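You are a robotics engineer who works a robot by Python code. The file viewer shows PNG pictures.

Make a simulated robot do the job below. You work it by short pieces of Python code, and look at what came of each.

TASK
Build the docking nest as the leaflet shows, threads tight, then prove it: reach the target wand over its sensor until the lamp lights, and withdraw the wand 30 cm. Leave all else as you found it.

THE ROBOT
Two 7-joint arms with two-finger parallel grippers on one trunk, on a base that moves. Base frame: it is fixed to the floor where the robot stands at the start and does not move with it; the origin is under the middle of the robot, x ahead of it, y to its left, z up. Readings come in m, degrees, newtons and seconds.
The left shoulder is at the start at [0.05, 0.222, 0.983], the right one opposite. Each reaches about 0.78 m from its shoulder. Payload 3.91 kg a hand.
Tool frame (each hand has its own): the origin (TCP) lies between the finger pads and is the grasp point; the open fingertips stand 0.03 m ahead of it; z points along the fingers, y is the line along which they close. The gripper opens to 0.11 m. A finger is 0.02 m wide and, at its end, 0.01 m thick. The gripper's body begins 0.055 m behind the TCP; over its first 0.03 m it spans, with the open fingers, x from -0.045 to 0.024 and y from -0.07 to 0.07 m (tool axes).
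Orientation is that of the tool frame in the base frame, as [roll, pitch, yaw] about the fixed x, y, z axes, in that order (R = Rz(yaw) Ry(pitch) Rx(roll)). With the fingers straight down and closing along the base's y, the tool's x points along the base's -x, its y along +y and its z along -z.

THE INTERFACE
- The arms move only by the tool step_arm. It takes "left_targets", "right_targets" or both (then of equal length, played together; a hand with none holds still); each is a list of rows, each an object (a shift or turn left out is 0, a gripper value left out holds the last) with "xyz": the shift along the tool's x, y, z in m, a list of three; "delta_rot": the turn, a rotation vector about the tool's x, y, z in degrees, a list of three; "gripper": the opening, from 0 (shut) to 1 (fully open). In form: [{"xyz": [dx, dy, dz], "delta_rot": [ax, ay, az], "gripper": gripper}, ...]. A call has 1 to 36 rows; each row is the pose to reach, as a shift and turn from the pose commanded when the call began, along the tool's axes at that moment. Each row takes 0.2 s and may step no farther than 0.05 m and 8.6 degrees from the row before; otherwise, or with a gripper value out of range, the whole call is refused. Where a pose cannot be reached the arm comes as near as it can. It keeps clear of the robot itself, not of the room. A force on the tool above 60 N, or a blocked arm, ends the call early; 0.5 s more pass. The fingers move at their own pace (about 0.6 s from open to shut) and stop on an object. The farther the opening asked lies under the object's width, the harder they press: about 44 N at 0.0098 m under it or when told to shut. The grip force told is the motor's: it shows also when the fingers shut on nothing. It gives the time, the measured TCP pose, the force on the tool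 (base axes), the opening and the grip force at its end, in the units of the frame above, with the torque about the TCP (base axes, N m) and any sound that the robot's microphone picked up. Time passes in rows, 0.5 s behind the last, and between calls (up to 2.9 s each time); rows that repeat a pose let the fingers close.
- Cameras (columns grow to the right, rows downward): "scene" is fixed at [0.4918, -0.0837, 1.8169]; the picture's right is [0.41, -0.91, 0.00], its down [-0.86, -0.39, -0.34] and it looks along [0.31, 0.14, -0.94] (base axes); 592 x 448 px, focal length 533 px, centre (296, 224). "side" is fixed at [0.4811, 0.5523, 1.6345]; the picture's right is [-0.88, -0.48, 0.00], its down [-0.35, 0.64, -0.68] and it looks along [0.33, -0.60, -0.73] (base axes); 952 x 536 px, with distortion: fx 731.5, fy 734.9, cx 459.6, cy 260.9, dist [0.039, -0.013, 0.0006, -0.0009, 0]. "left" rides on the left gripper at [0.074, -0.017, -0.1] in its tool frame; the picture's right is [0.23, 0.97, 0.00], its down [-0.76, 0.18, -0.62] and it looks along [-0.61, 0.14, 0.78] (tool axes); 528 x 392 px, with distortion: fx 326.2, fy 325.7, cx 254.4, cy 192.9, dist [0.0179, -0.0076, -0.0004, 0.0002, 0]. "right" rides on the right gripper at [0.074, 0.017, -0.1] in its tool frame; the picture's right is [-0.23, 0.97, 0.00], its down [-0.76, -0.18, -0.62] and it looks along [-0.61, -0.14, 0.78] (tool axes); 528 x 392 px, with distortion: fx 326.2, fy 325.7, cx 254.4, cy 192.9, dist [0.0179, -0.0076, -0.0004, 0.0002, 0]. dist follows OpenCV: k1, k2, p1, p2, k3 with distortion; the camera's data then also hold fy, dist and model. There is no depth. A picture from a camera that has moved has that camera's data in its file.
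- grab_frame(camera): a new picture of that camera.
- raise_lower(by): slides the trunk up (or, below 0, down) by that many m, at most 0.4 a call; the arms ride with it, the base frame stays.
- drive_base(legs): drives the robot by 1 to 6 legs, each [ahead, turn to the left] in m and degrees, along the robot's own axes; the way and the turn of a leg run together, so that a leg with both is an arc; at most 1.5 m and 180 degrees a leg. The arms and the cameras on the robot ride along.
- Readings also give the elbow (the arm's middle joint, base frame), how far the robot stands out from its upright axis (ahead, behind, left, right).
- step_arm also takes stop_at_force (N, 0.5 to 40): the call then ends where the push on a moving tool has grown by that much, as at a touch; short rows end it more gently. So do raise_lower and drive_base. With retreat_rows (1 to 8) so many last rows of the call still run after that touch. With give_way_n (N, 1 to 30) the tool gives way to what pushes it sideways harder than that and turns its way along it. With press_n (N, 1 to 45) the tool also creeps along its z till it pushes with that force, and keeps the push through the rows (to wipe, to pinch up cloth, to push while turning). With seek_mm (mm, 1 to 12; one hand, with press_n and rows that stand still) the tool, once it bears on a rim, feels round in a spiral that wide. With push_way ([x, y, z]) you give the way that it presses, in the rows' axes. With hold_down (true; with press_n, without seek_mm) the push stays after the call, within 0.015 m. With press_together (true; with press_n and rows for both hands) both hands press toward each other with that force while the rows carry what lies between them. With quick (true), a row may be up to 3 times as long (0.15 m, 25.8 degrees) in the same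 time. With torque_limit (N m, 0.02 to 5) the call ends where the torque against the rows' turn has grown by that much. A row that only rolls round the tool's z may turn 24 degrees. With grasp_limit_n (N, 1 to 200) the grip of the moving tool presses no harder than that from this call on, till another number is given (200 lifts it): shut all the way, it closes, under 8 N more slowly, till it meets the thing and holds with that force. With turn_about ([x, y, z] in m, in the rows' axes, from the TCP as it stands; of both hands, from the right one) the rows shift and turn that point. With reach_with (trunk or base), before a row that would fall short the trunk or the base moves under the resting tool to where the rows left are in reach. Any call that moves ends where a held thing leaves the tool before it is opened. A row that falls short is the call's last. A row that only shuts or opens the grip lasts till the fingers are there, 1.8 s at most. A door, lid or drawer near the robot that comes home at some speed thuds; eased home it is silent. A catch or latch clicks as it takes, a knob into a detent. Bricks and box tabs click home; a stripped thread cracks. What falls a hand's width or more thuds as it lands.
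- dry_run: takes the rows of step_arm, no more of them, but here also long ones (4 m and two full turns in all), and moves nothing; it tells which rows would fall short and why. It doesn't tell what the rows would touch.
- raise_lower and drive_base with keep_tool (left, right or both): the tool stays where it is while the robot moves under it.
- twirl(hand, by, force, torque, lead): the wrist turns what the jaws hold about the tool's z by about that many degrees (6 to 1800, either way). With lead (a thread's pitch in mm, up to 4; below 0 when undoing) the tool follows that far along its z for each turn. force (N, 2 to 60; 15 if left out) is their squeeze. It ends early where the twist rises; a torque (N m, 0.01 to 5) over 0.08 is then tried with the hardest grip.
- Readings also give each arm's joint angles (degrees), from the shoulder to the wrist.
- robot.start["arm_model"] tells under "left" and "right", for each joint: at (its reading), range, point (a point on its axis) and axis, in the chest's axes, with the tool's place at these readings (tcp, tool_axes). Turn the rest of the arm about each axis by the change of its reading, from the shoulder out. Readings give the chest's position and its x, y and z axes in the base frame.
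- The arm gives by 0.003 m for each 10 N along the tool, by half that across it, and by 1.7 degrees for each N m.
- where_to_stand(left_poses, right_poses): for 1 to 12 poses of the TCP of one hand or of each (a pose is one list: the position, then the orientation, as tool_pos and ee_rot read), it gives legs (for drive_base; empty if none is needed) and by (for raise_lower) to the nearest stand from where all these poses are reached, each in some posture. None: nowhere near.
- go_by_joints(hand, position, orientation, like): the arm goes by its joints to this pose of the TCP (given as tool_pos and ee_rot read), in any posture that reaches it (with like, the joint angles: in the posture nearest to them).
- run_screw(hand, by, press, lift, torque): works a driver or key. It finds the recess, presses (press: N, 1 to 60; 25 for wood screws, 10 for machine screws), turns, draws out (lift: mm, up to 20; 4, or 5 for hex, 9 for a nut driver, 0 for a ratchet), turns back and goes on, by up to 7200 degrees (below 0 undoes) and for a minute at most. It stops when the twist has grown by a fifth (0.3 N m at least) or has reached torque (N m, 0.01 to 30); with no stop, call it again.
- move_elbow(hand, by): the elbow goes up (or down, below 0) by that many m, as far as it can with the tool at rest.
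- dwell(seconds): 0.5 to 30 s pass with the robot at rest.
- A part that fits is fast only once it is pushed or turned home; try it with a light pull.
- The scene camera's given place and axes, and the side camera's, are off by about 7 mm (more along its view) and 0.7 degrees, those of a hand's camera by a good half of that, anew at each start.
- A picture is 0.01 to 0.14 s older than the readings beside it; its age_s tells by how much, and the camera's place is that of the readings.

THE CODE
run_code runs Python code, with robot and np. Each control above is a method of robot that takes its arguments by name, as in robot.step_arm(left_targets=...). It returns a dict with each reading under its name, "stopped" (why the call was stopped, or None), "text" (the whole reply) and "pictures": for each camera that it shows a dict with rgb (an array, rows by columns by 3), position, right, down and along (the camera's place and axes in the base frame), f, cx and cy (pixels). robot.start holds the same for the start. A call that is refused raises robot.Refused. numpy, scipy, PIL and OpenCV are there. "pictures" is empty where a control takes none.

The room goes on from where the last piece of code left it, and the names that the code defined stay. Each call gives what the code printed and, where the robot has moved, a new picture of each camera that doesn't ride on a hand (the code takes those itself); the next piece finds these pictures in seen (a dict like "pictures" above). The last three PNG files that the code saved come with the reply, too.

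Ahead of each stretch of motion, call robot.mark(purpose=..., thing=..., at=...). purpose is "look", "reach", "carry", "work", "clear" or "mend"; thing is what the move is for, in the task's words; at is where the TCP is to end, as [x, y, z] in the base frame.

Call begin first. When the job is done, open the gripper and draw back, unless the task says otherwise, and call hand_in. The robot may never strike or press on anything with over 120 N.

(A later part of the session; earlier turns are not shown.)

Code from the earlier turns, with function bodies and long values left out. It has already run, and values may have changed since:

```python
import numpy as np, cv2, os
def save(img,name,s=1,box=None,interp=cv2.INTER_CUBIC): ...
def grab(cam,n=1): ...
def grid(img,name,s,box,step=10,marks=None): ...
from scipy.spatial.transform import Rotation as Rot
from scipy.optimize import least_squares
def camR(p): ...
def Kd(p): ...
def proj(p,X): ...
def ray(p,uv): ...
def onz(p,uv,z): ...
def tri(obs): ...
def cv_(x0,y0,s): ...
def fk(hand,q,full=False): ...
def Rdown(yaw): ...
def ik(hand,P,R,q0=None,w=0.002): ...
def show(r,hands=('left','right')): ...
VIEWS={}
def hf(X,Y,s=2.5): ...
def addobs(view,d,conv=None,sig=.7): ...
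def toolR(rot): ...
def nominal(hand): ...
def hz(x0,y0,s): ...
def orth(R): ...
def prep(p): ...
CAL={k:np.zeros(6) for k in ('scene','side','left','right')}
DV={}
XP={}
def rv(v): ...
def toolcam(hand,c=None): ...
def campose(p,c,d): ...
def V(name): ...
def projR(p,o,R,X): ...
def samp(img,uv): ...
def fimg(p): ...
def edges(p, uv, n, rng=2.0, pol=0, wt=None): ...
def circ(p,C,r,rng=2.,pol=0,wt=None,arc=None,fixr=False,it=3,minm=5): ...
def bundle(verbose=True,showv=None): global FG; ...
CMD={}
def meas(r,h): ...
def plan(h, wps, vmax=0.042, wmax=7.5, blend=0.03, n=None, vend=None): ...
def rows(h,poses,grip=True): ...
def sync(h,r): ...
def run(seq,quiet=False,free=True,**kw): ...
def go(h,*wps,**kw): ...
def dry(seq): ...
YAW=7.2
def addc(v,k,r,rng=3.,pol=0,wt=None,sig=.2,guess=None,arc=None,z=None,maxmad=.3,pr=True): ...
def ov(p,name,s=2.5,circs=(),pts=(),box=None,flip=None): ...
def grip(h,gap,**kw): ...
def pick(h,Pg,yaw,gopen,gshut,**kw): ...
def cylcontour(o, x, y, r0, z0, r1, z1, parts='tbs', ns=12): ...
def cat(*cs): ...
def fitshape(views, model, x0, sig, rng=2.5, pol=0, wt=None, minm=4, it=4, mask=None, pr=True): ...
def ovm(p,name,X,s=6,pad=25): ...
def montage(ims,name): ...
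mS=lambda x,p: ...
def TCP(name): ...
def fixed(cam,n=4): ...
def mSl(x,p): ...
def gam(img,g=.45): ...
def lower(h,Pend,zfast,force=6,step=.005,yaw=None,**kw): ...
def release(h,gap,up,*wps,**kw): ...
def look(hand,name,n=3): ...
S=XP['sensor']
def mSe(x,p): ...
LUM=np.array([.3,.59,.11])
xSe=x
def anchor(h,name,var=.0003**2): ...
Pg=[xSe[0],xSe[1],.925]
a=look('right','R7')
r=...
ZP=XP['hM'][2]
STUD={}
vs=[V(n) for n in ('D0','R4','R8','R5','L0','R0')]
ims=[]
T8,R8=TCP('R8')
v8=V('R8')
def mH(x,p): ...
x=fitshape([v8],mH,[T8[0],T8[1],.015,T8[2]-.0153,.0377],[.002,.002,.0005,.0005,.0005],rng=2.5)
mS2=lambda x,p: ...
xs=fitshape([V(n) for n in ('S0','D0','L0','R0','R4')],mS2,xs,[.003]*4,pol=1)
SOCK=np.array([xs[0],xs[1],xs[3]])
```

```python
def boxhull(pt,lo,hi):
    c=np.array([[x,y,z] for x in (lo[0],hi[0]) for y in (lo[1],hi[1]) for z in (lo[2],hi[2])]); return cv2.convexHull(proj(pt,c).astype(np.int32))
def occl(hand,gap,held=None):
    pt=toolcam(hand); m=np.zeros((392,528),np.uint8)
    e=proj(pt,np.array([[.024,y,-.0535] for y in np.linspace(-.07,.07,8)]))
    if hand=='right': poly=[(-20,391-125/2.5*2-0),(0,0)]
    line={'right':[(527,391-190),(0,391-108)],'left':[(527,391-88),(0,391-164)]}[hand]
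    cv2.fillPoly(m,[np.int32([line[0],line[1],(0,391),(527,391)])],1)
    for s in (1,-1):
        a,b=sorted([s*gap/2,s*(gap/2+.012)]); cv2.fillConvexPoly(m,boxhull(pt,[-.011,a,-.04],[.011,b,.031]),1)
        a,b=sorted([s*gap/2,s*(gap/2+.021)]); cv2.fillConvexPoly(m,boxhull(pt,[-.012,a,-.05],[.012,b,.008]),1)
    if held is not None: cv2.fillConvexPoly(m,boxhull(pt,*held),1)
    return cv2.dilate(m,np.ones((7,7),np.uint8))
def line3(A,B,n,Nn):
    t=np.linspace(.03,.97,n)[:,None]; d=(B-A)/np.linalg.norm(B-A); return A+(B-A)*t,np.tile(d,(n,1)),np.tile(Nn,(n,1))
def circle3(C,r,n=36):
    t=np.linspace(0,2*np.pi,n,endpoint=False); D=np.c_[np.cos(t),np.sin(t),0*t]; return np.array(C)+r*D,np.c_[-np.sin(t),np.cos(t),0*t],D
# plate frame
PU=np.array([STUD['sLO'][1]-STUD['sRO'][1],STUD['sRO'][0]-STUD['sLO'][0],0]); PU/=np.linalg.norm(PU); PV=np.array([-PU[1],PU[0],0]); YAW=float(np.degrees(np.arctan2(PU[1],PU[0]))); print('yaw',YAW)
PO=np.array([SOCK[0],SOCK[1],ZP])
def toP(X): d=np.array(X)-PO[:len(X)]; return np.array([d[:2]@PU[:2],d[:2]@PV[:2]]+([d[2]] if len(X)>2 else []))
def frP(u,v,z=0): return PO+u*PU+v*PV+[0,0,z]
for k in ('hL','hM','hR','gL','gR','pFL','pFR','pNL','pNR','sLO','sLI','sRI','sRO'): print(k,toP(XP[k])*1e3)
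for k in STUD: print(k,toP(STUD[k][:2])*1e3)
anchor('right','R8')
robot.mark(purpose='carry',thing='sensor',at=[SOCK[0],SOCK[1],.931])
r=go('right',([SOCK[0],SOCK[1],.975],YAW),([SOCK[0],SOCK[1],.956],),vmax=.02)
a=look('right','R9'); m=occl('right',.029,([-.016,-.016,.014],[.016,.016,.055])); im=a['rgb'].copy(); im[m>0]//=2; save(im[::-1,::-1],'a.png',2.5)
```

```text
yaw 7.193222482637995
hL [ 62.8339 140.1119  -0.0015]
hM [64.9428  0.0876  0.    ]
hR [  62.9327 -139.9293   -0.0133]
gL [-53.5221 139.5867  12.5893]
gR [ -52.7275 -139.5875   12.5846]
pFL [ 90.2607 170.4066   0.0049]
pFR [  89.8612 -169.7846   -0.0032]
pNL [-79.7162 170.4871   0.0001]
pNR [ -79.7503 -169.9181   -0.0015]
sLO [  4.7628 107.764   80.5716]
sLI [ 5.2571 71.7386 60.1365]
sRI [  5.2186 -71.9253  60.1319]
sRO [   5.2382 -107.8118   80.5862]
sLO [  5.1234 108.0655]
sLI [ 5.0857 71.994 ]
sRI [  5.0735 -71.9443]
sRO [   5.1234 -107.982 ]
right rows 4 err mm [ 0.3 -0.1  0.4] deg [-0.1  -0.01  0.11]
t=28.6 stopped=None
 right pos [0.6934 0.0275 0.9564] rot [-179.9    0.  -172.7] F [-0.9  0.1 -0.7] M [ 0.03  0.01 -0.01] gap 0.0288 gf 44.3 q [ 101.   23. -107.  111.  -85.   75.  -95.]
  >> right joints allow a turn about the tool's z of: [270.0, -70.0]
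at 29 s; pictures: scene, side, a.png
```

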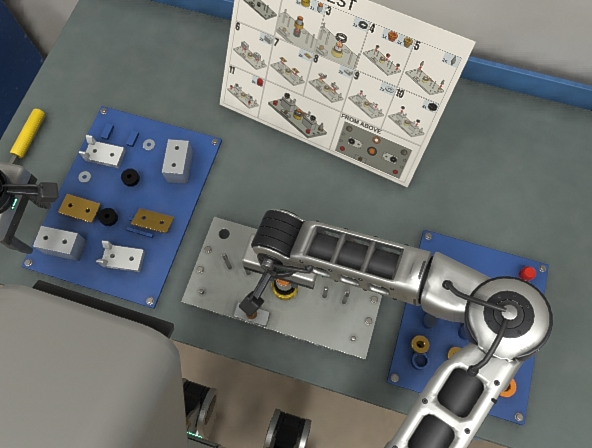

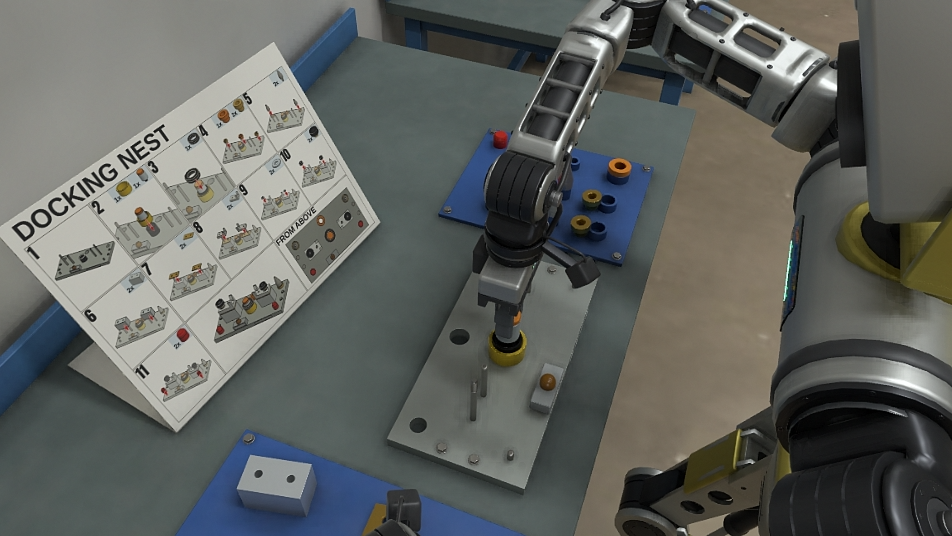

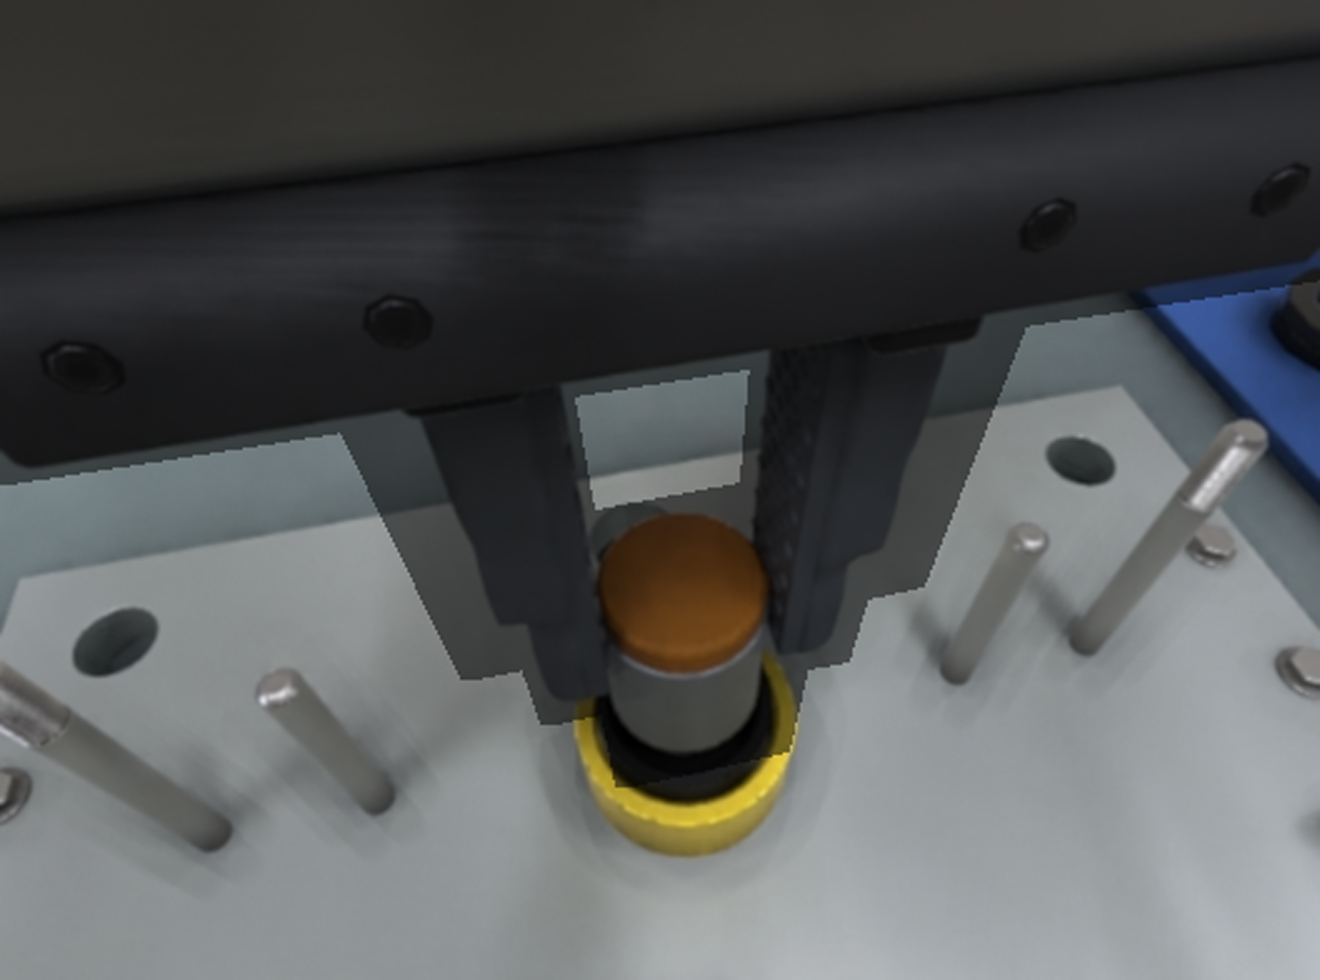

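```python
FEAT={}
ZU=np.array([0,0,1.])
for k,(u,v,r_) in dict(hL=(.063,.14,.0101),hR=(.063,-.14,.0101),hM=(.065,0,.0131)).items():
    FEAT[k]=(lambda o,u=u,v=v,r_=r_: circle3(frP(u,v),r_),LUM)
for k,(v,z1) in dict(sLO=(.108,.058),sLI=(.072,.054),sRI=(-.072,.054),sRO=(-.108,.058)).items():
    FEAT[k]=(lambda o,v=v,z1=z1: tuple(a[::1] for a in cylcontour(o,*frP(.0051,v)[:2],.00373,ZP,.00373,ZP+z1,'sb',ns=16)),LUM)
FEAT['eF']=(lambda o: line3(frP(.09,.17),frP(.09,-.17),60,PU),-LUM)
FEAT['eN']=(lambda o: line3(frP(-.08,.17),frP(-.08,-.17),60,-PU),-LUM)
FEAT['eL']=(lambda o: line3(frP(.09,.17),frP(-.08,.17),40,PV),-LUM)
FEAT['eR']=(lambda o: line3(frP(.09,-.17),frP(-.08,-.17),40,-PV),-LUM)
def localize(name,gap,held=None,feats=None,pic=None,rng=3.):
    p=VIEWS[name]; h=p['hand']; m=occl(h,gap,held); d=np.zeros(6); sg=np.r_[[.0006]*3,[np.radians(.07)]*3]
    for it in range(4):
        DV[name]=d; q=V(name); XX=[];E=[];NN=[];KK=[]
        for k in (feats or FEAT):
            fn,wt=FEAT[k]; X,T,Nn=fn(q['position']); dep=(X-q['position'])@q['along']; uv=proj(q,X)
            ok=(dep>.03)&(uv[:,0]>3)&(uv[:,0]<524)&(uv[:,1]>3)&(uv[:,1]<388)&(np.linalg.norm(X-q['position'],axis=1)<1.45*dep)
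            if ok.any(): ok[ok]=m[uv[ok,1].astype(int),uv[ok,0].astype(int)]==0
            if ok.sum()<3: continue
            X,T,Nn,uv=X[ok],T[ok],Nn[ok],uv[ok]; tg=proj(q,X+1e-5*T)-uv; n=np.c_[tg[:,1],-tg[:,0]]; n/=np.linalg.norm(n,axis=1)[:,None]
            n*=np.sign(((proj(q,X+1e-4*Nn)-uv)*n).sum(1))[:,None]
            e,mm,ok=edges(q,uv,n,rng if it<2 else 1.5,0,wt); ok&=mm>2.5
            XX.append(X[ok]);E.append(e[ok]);NN.append(n[ok]);KK+=[k]*ok.sum()
        X,E,NN=np.vstack(XX),np.vstack(E),np.vstack(NN)
        def res(y): return ((projR(p,*campose(p,CAL[h],y),X)-E)*NN).sum(1)
        s=least_squares(lambda y:np.r_[np.arcsinh(res(y)/.5)*.5,y/sg],d,x_scale=sg); d=s.x
    DV[name]=d; sd=np.sqrt(np.diag(np.linalg.inv(s.jac.T@s.jac))); rr=res(d); KK=np.array(KK)
    Pv,Rv=TCP(name); print(name,'TCP',Pv,'plate mm',np.round(toP(Pv)*1e3,2),'rpy',np.round(np.degrees(Rot.from_matrix(Rv@Rdown(YAW).T).as_rotvec()),2),'d',np.round(d[:3]*1e3,2),'sd',np.round(sd[:3]*1e3,2),'cmd-act',np.round((CMD[h]['P']-Pv)*1e3,2))
    print('   ',{str(k):(int((KK==k).sum()),round(float(np.median(rr[KK==k])),2),round(float(np.median(np.abs(rr[KK==k]))),2)) for k in set(KK)})
    if pic: ov(V(name),pic,2.5,pts=[X])
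    return Pv,Rv
HS=([-.016,-.016,.014],[.016,.016,.055])
T9,R9=localize('R9',.029,HS,pic='a.png')
```

```text
R9 TCP [0.6934 0.0276 0.9558] plate mm [ 0.34 -0.03 89.87] rpy [-0.13 -0.05  0.11] d [ 0.17  0.54 -0.36] sd [0.08 0.11 0.11] cmd-act [-0.28 -0.03  0.27]
    {'sRO': (59, 0.09, 0.1), 'sLO': (61, 0.07, 0.1), 'sLI': (57, -0.16, 0.23), 'sRI': (58, -0.0, 0.09), 'eF': (33, -0.1, 0.1), 'hR': (36, 0.04, 0.06), 'eR': (21, 0.01, 0.03), 'hL': (36, -0.08, 0.13)}
at 29 s; pictures: a.png
```

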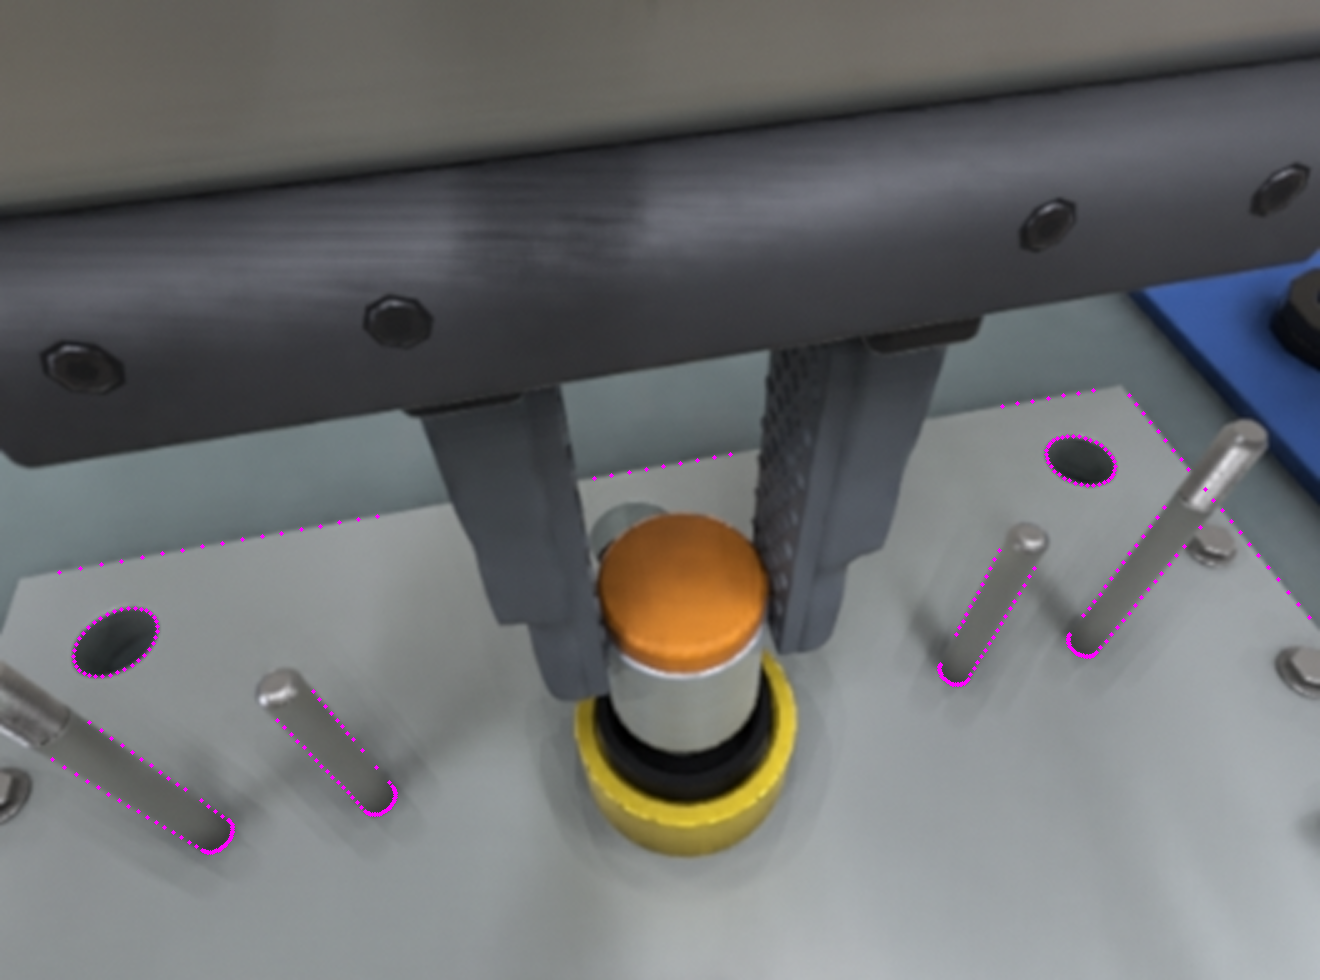

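```python
anchor('right','R9')
robot.mark(purpose='work',thing='sensor',at=[SOCK[0],SOCK[1],.931])
r=lower('right',[SOCK[0]+.0001,SOCK[1],.924],1,force=20,step=.004,yaw=YAW)
a=look('right','R10'); T,_=localize('R10',.029,HS,pic='a.png')
```

```text
right rows 8 err mm [-0.2 -1.1  9.8] deg [-0.09 -0.11 -0.49]
t=31.1 stopped=stopped in row 8 (right hand): the force on the tool changed by as much as was asked; the commanded pose now lies on the row's line, as far along as the tool got
 right pos [0.693  0.0265 0.9338] rot [-179.9    0.1 -173.3] F [-0.1 -1.1  0. ] M [-0.01  0.02 -0.01] gap 0.0288 gf 44.1 q [  98.   23. -108.  110.  -88.   73.  -94.]
  >> right joints allow a turn about the tool's z of: [280.0, -70.0] | heard: snap | stopped in row 8 (right hand): the force on the tool changed by as much as was asked; the commanded pose now lies on the row's line, as far along as the tool got
R10 TCP [0.6932 0.0276 0.9332] plate mm [ 0.13 -0.01 67.3 ] rpy [-0.12 -0.07 -0.39] d [-0.39  0.16 -0.36] sd [0.07 0.1  0.1 ] cmd-act [-0.03 -0.01  0.56]
    {'sRO': (60, 0.05, 0.07), 'hM': (16, 0.06, 0.1), 'sLO': (57, 0.07, 0.12), 'sLI': (59, -0.17, 0.2), 'sRI': (59, -0.13, 0.16), 'eF': (32, -0.15, 0.15), 'hR': (36, 0.0, 0.06), 'eR': (14, -0.04, 0.06), 'hL': (36, -0.05, 0.14)}
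at 31 s; pictures: scene, side, a.png
```

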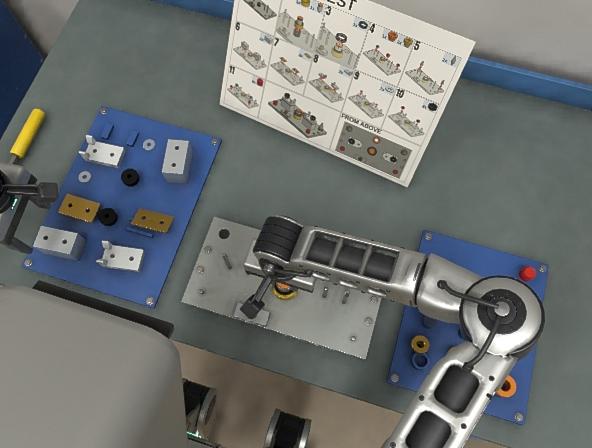

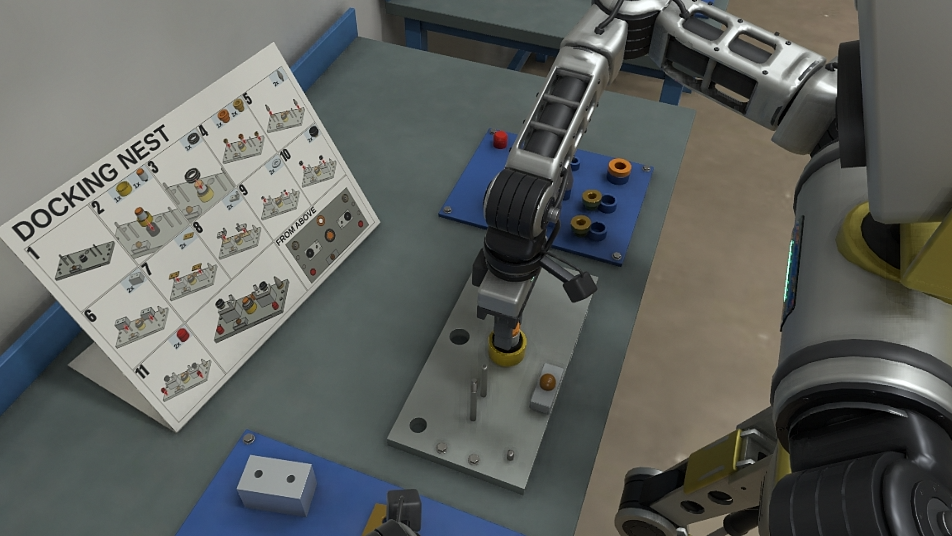

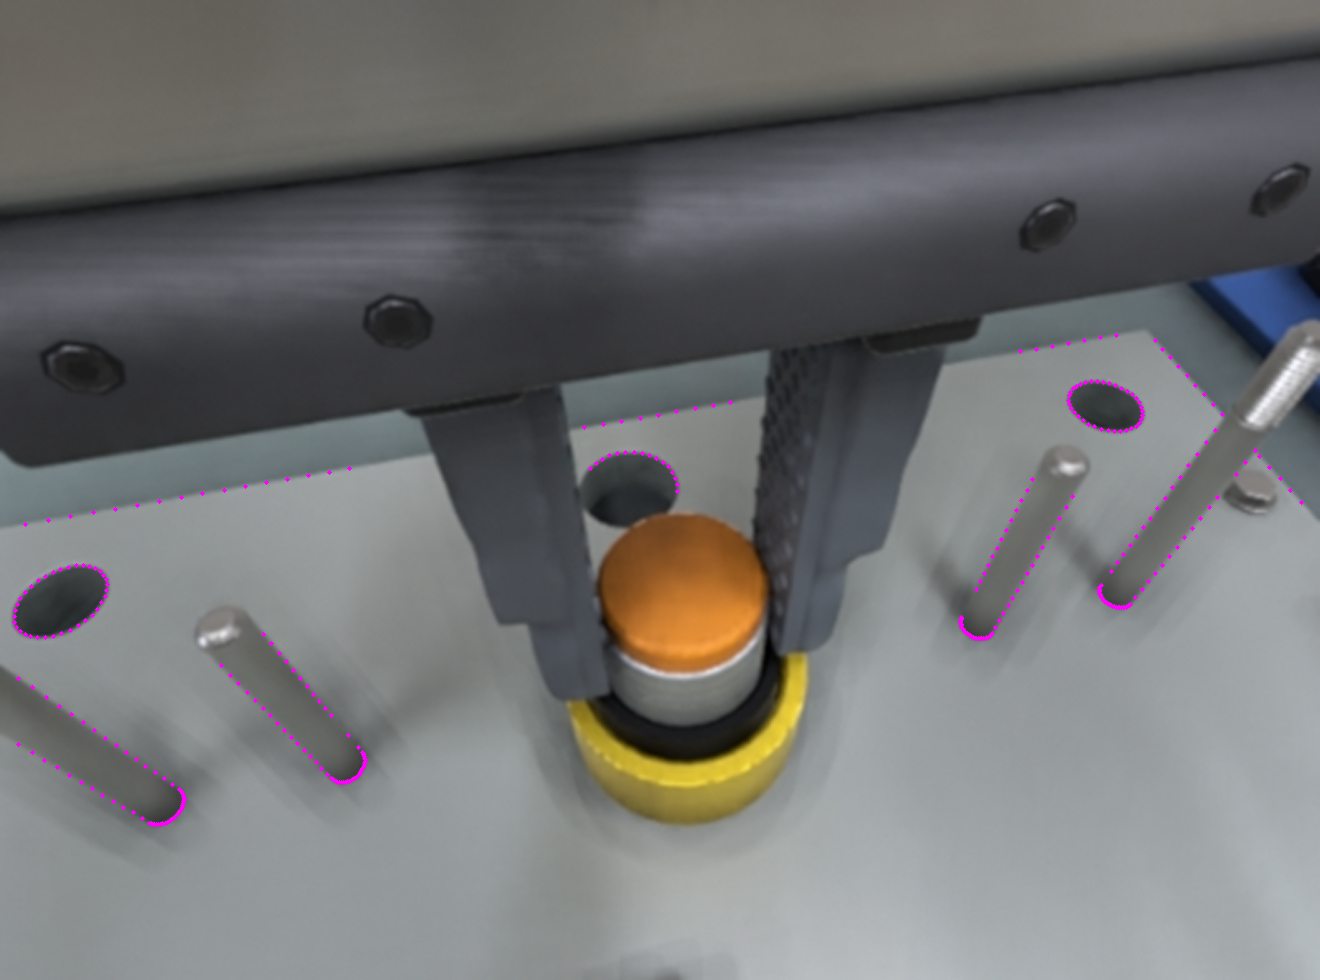

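```python
def rect(p,C,half,res=.0001,z=None,ang=None):
    # top view of the plane z around C; up = +u (ang), left = +v
    a=np.radians(YAW if ang is None else ang); U=np.array([np.cos(a),np.sin(a),0]); W=np.array([-U[1],U[0],0])
    hu,hv=(half,half) if np.isscalar(half) else half
    tu=np.arange(hu,-hu,-res); tv=np.arange(hv,-hv,-res); C=np.array(C,float)
    if z is not None: C=np.r_[C[:2],z]
    X=C+tu[:,None,None]*U+tv[None,:,None]*W; uv=proj(p,X.reshape(-1,3)).reshape(len(tu),len(tv),2).astype(np.float32)
    return cv2.remap(p['rgb'],uv[...,0],uv[...,1],cv2.INTER_CUBIC)
C=XP['ring']; print(C)
montage([gam(rect(V(n),C,.035,.00015),.6) for n in ('R2','R6','R7','D0')],'a.png')
save(gam(VIEWS['R7']['rgb'][::-1,::-1],.5),'b.png',8,(0,170,110,260))
```

```text
[ 0.8261 -0.2258  0.8707]
at 31 s; pictures: a.png, b.png
```

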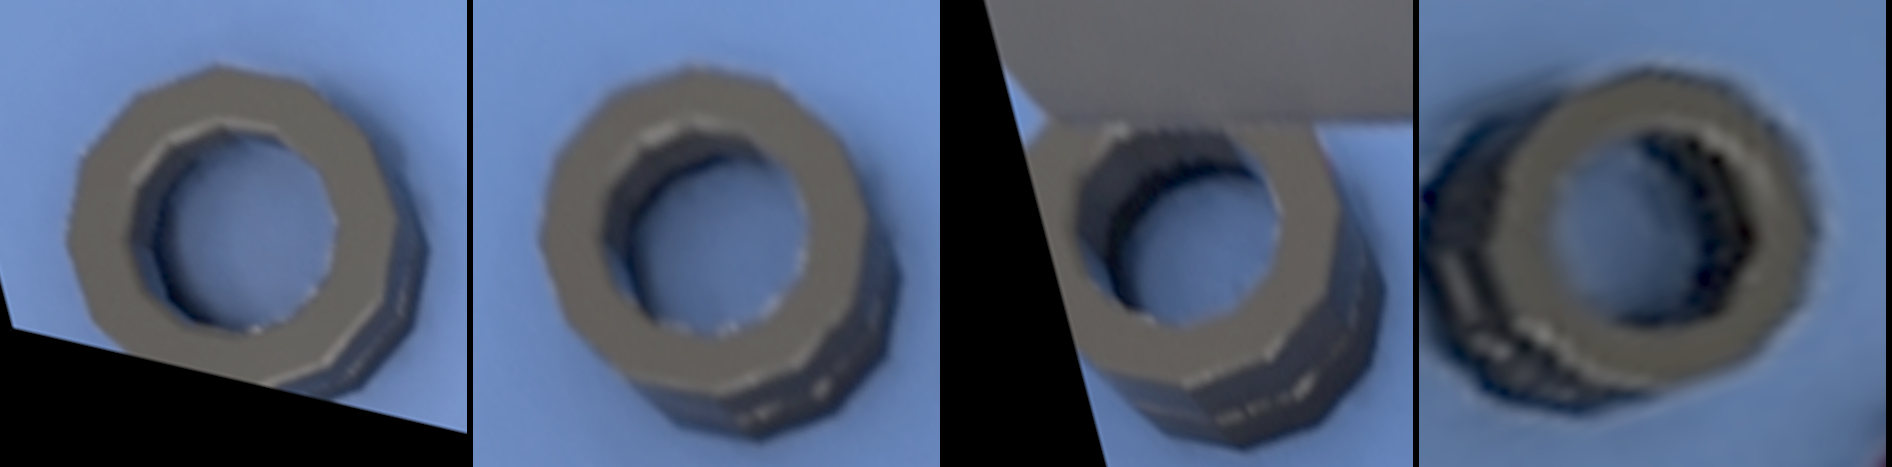

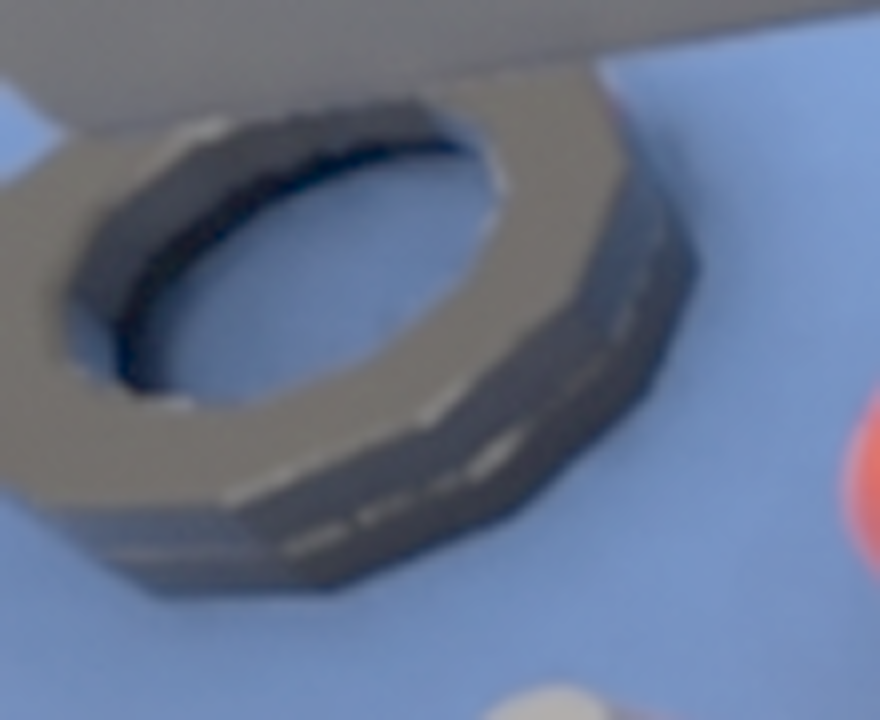

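```python
anchor('right','R10')
robot.mark(purpose='reach',thing='lock ring',at=[C[0],C[1],.8925])
r=release('right',.045,.05,([.71,-.01,1.0],),([C[0]-.03,C[1]+.07,.995],-2,.062),([C[0],C[1],.945],-4,.064),blend=.025)
a=look('right','R11'); save(a['rgb'][::-1,::-1],'a.png',2.5)
def ngon(x,y,R,ang,z,n=12,m=4):
    return cat(*[line3(np.array([x+R*np.cos(ang+i*2*np.pi/n),y+R*np.sin(ang+i*2*np.pi/n),z]),np.array([x+R*np.cos(ang+(i+1)*2*np.pi/n),y+R*np.sin(ang+(i+1)*2*np.pi/n),z]),m+2,np.array([np.cos(ang+(i+.5)*2*np.pi/n),np.sin(ang+(i+.5)*2*np.pi/n),0])) for i in range(n)])
mR=lambda x,p: cat(ngon(x[0],x[1],x[2],x[4],x[5]),ngon(x[0],x[1],x[3],x[4],x[5]))
vs=[V('R11'),V('R2'),V('R6')]
xR=fitshape(vs,mR,[C[0],C[1],.0247,.0157,np.radians(YAW+3.8),C[2]],[.002,.002,.001,.001,.1,.002],rng=2.5); print(np.degrees(xR[4]))
xR1=fitshape(vs[:1],mR,xR,[.002,.002,0,0,.1,0],rng=2.5); print(np.degrees(xR1[4]),TCP('R11')[0],CMD['right']['P'])
montage([ovm(p,None,mR(xR,p)[0],5,12) for p in vs],'b.png')
```

```text
right rows 12 err mm [ 0.5 -1.8 -0.5] deg [ 0.09 -0.11  0.1 ]
t=34.2 stopped=None
 right pos [ 0.8266 -0.2276  0.9445] rot [179.9   0.1 176.1] F [1.1 0.3 0.5] M [ 0.    0.   -0.02] gap 0.0636 gf 0.0 q [  99.   57. -110.   94.  -86.   78. -134.]
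  >> right joints allow a turn about the tool's z of: [300.0, -30.0]
fit [ 826.29 -225.94   24.83   15.6   205.41  871.59] sd [0.03 0.02 0.02 0.02 4.33 0.06] | mad [(0.2, 136), (0.22, 123), (0.46, 133)]
11.769138325927496
fit [ 826.45 -225.97   24.83   15.6   207.22  871.59] sd [0.03 0.03 0.   0.   5.91 0.  ] | mad [(0.18, 137)]
11.872625155066936 [ 0.8265 -0.2278  0.9445] [ 0.8262 -0.2262  0.9449]
at 34 s; pictures: scene, side, a.png, b.png
```

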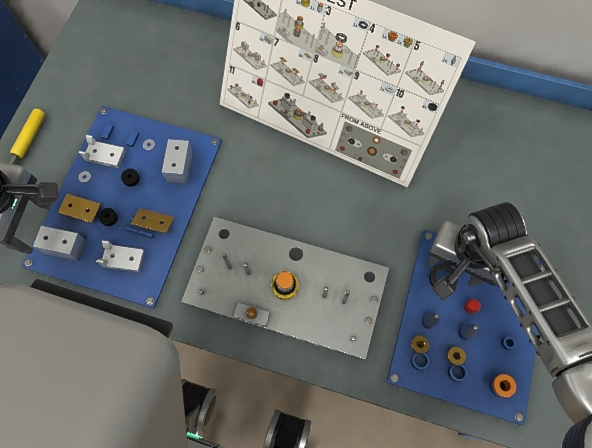

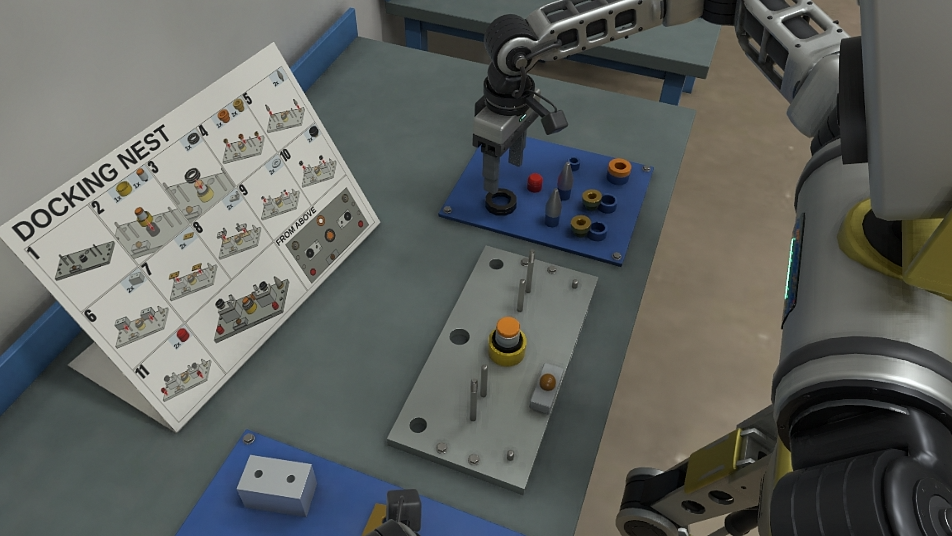

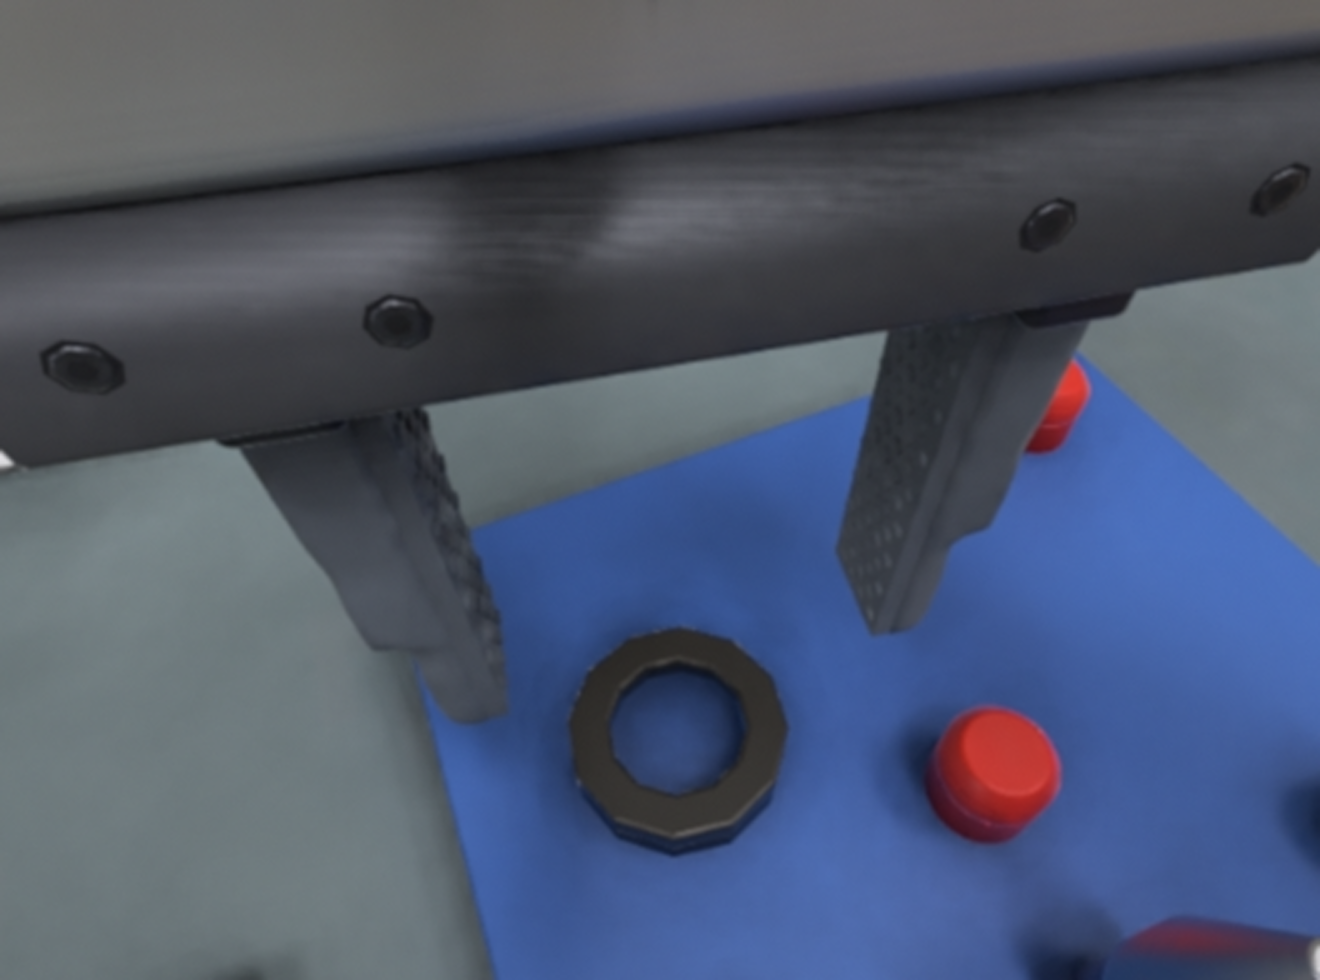

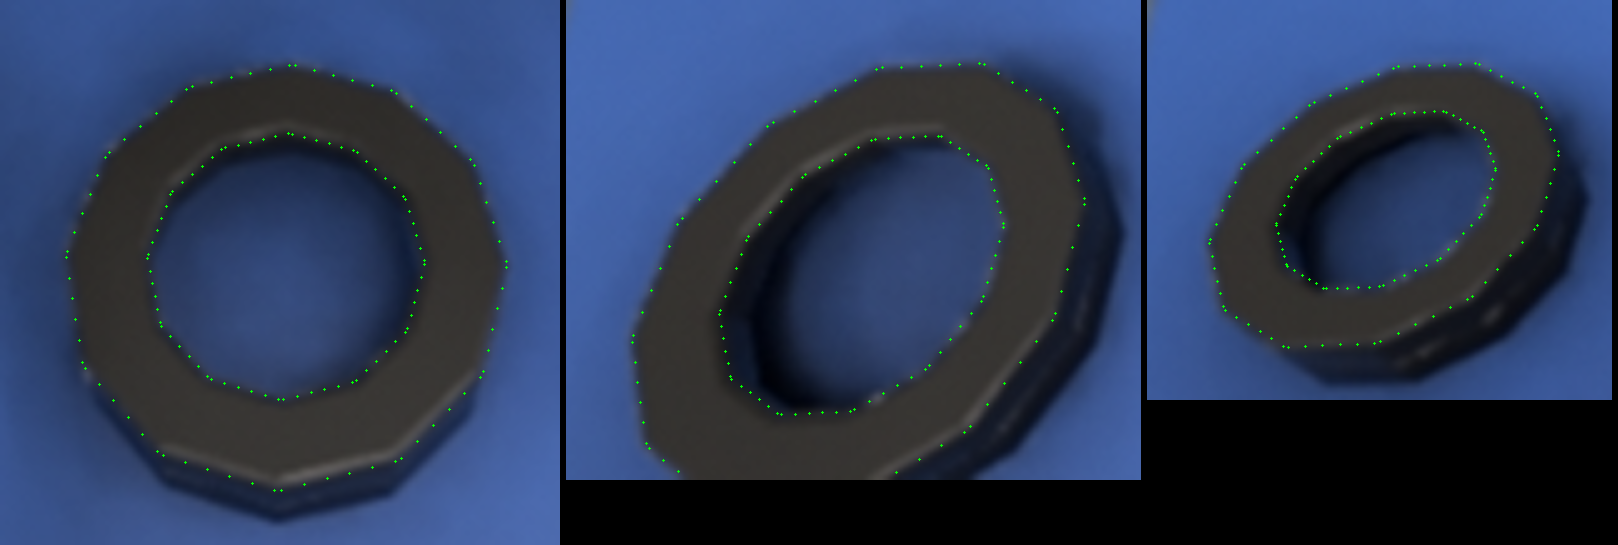

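```python
anchor('right','R11')
Pg=[xR1[0]-.0001,xR1[1],.8930]
robot.mark(purpose='reach',thing='lock ring',at=Pg)
r=pick('right',Pg,-3.2,.062,.036)
a=look('right','R12'); save(a['rgb'][::-1,::-1],'a.png',2)
assert .044<r['right_finger_gap']<.05
K=SOCK
robot.mark(purpose='carry',thing='lock ring',at=[K[0],K[1],.929])
r=go('right',([Pg[0],Pg[1],.94],),([Pg[0]-.02,Pg[1]+.04,1.0],),([K[0]+.004,K[1]-.02,1.005],YAW),([K[0],K[1],.985],),([K[0],K[1],.960],),blend=.02,vmax=.038)
b=look('right','R13'); HR=([-.026,-.026,.02],[.026,.026,.035])
T,Rr=localize('R13',.048,HR,pic='b.png')
```

```text
right rows 6 err mm [-0.4  1.   1. ] deg [-0.28  0.32 -0.1 ]
t=36.1 stopped=None
 right pos [ 0.8259 -0.225   0.894 ] rot [-179.7   -0.3  176.7] F [-0.3  0.2 -0.1] M [-0.03 -0.01  0.02] gap 0.0479 gf 44.1 q [  92.   55. -111.   91.  -89.   72. -134.]
  >> right joints allow a turn about the tool's z of: [300.0, -30.0]
right rows 13 err mm [ 0.9  0.7 -0.8] deg [0.29 0.14 0.01]
t=39.3 stopped=None
 right pos [0.694  0.0283 0.9592] rot [ 179.7   -0.1 -172.8] F [ 0.5 -0.7 -0.8] M [-0.04  0.02  0.02] gap 0.0479 gf 44.0 q [ 100.   24. -105.  111.  -85.   76.  -95.]
  >> right joints allow a turn about the tool's z of: [270.0, -70.0]
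R13 TCP [0.6936 0.0281 0.9596] plate mm [ 0.53  0.47 93.61] rpy [ 0.21  0.07 -0.02] d [-0.07 -0.26  0.35] sd [0.09 0.12 0.11] cmd-act [-0.26 -0.37  0.26]
    {'sRO': (59, 0.1, 0.1), 'eL': (5, -0.3, 0.3), 'sLO': (62, 0.08, 0.13), 'sLI': (55, -0.17, 0.21), 'sRI': (58, -0.02, 0.08), 'eF': (26, -0.06, 0.09), 'hR': (36, -0.03, 0.09), 'eR': (20, 0.06, 0.08), 'hL': (36, -0.05, 0.1)}
at 39 s; pictures: scene, side, a.png, b.png
```

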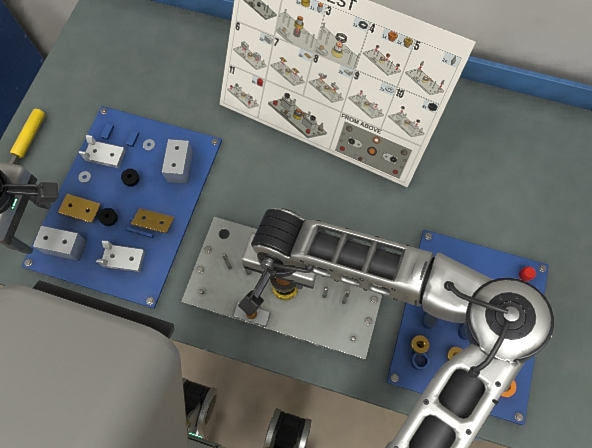

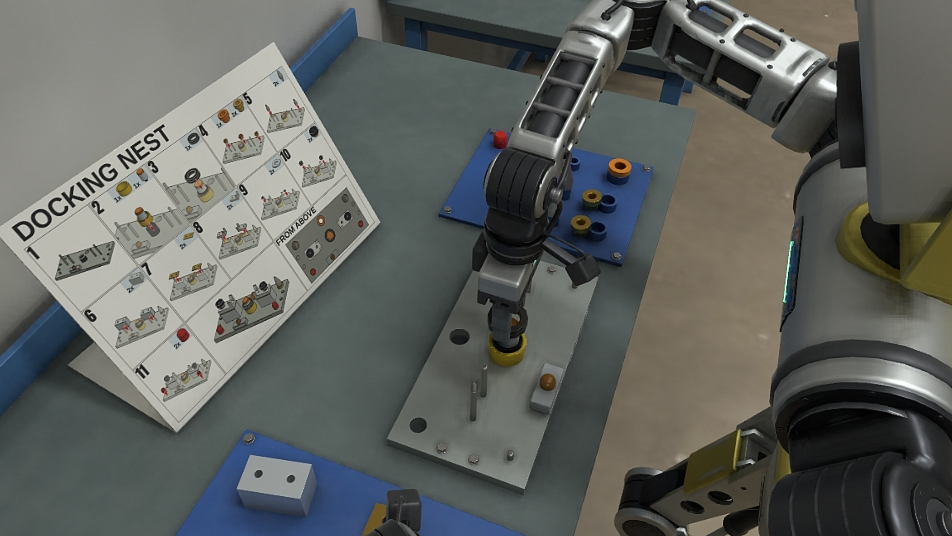

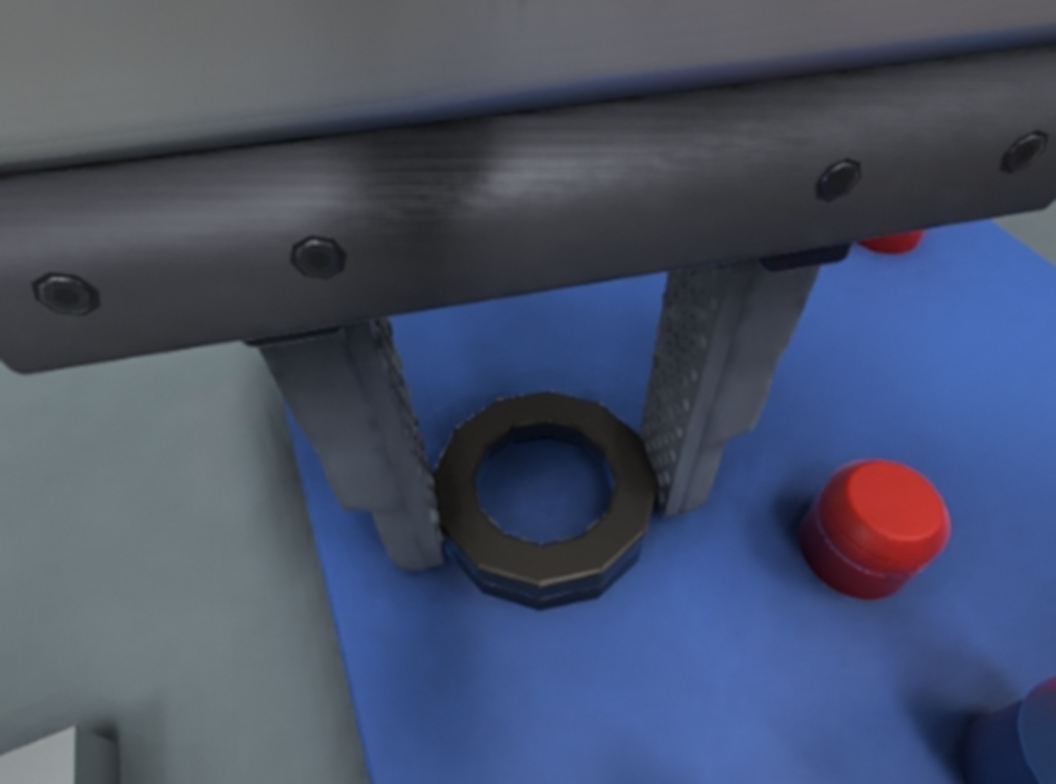

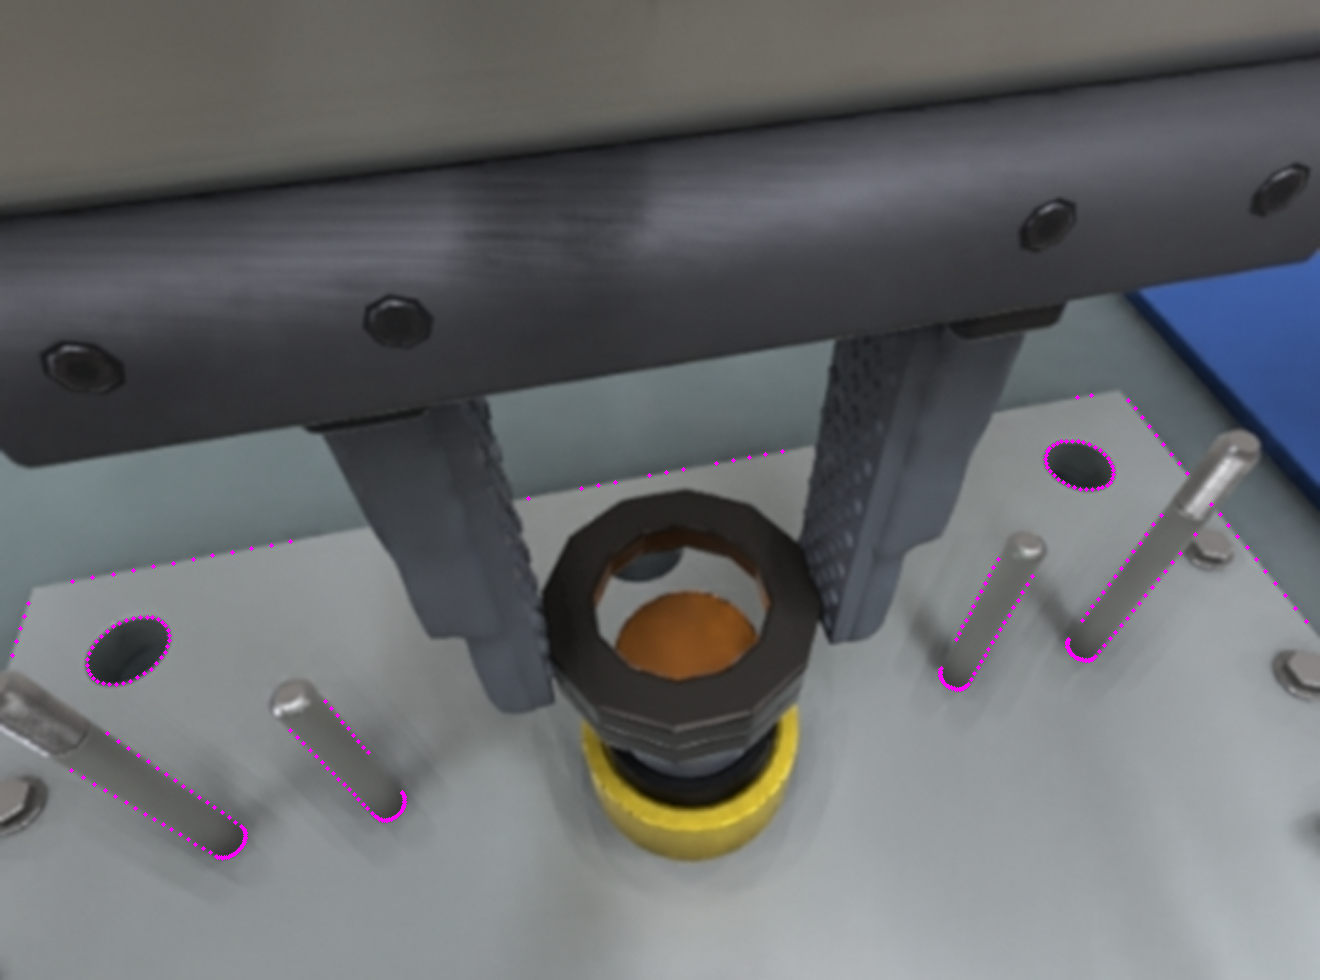

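```python
v=V('R13'); sd_=fixed('side')
for vs in ([v],[v,sd_]):
    x=fitshape(vs,mR,[T[0],T[1],xR[2],xR[3],np.radians(YAW+15),T[2]-.0221],[.002,.002,.0001,.0003,.1,.0005],rng=2.5); print(toP(x[:2])*1e3,(x[:2]-T[:2])*1e3,x[5]-T[2],np.degrees(x[4]))
ims=[ovm(p,None,mR(x,p)[0],s,12) for p,s in ((v,5),(sd_,10))]; montage(ims,'a.png')
print(TCP('R12')[0])
v12=V('R12'); x12=fitshape([v12],mR,xR,[.002,.002,0,0,.1,0],rng=3); print((x12[:2]-TCP('R12')[0][:2])*1e3, x12[5]-TCP('R12')[0][2])
```

```text
fit [694.46  28.4   24.91  15.69 377.33 938.08] sd [0.39 0.04 0.13 0.09 5.6  0.64] | mad [(0.23, 140)]
[1.4485 0.651 ] [0.891  0.2909] -0.02147320367224881 21.619481865505247
fit [694.35  28.4   24.88  15.67 375.59 938.26] sd [0.09 0.03 0.04 0.03 5.28 0.14] | mad [(0.24, 140), (0.26, 85)]
[1.3361 0.6692] [0.7772 0.2949] -0.02129905208622651 21.519639397330803
[ 0.8257 -0.2243  0.8935]
fit [ 826.81 -224.43   24.83   15.6   215.64  871.59] sd [0.03 0.03 0.   0.   5.06 0.  ] | mad [(0.28, 139)]
[ 1.1063 -0.0947] -0.02192956933380341
at 39 s; pictures: a.png
```

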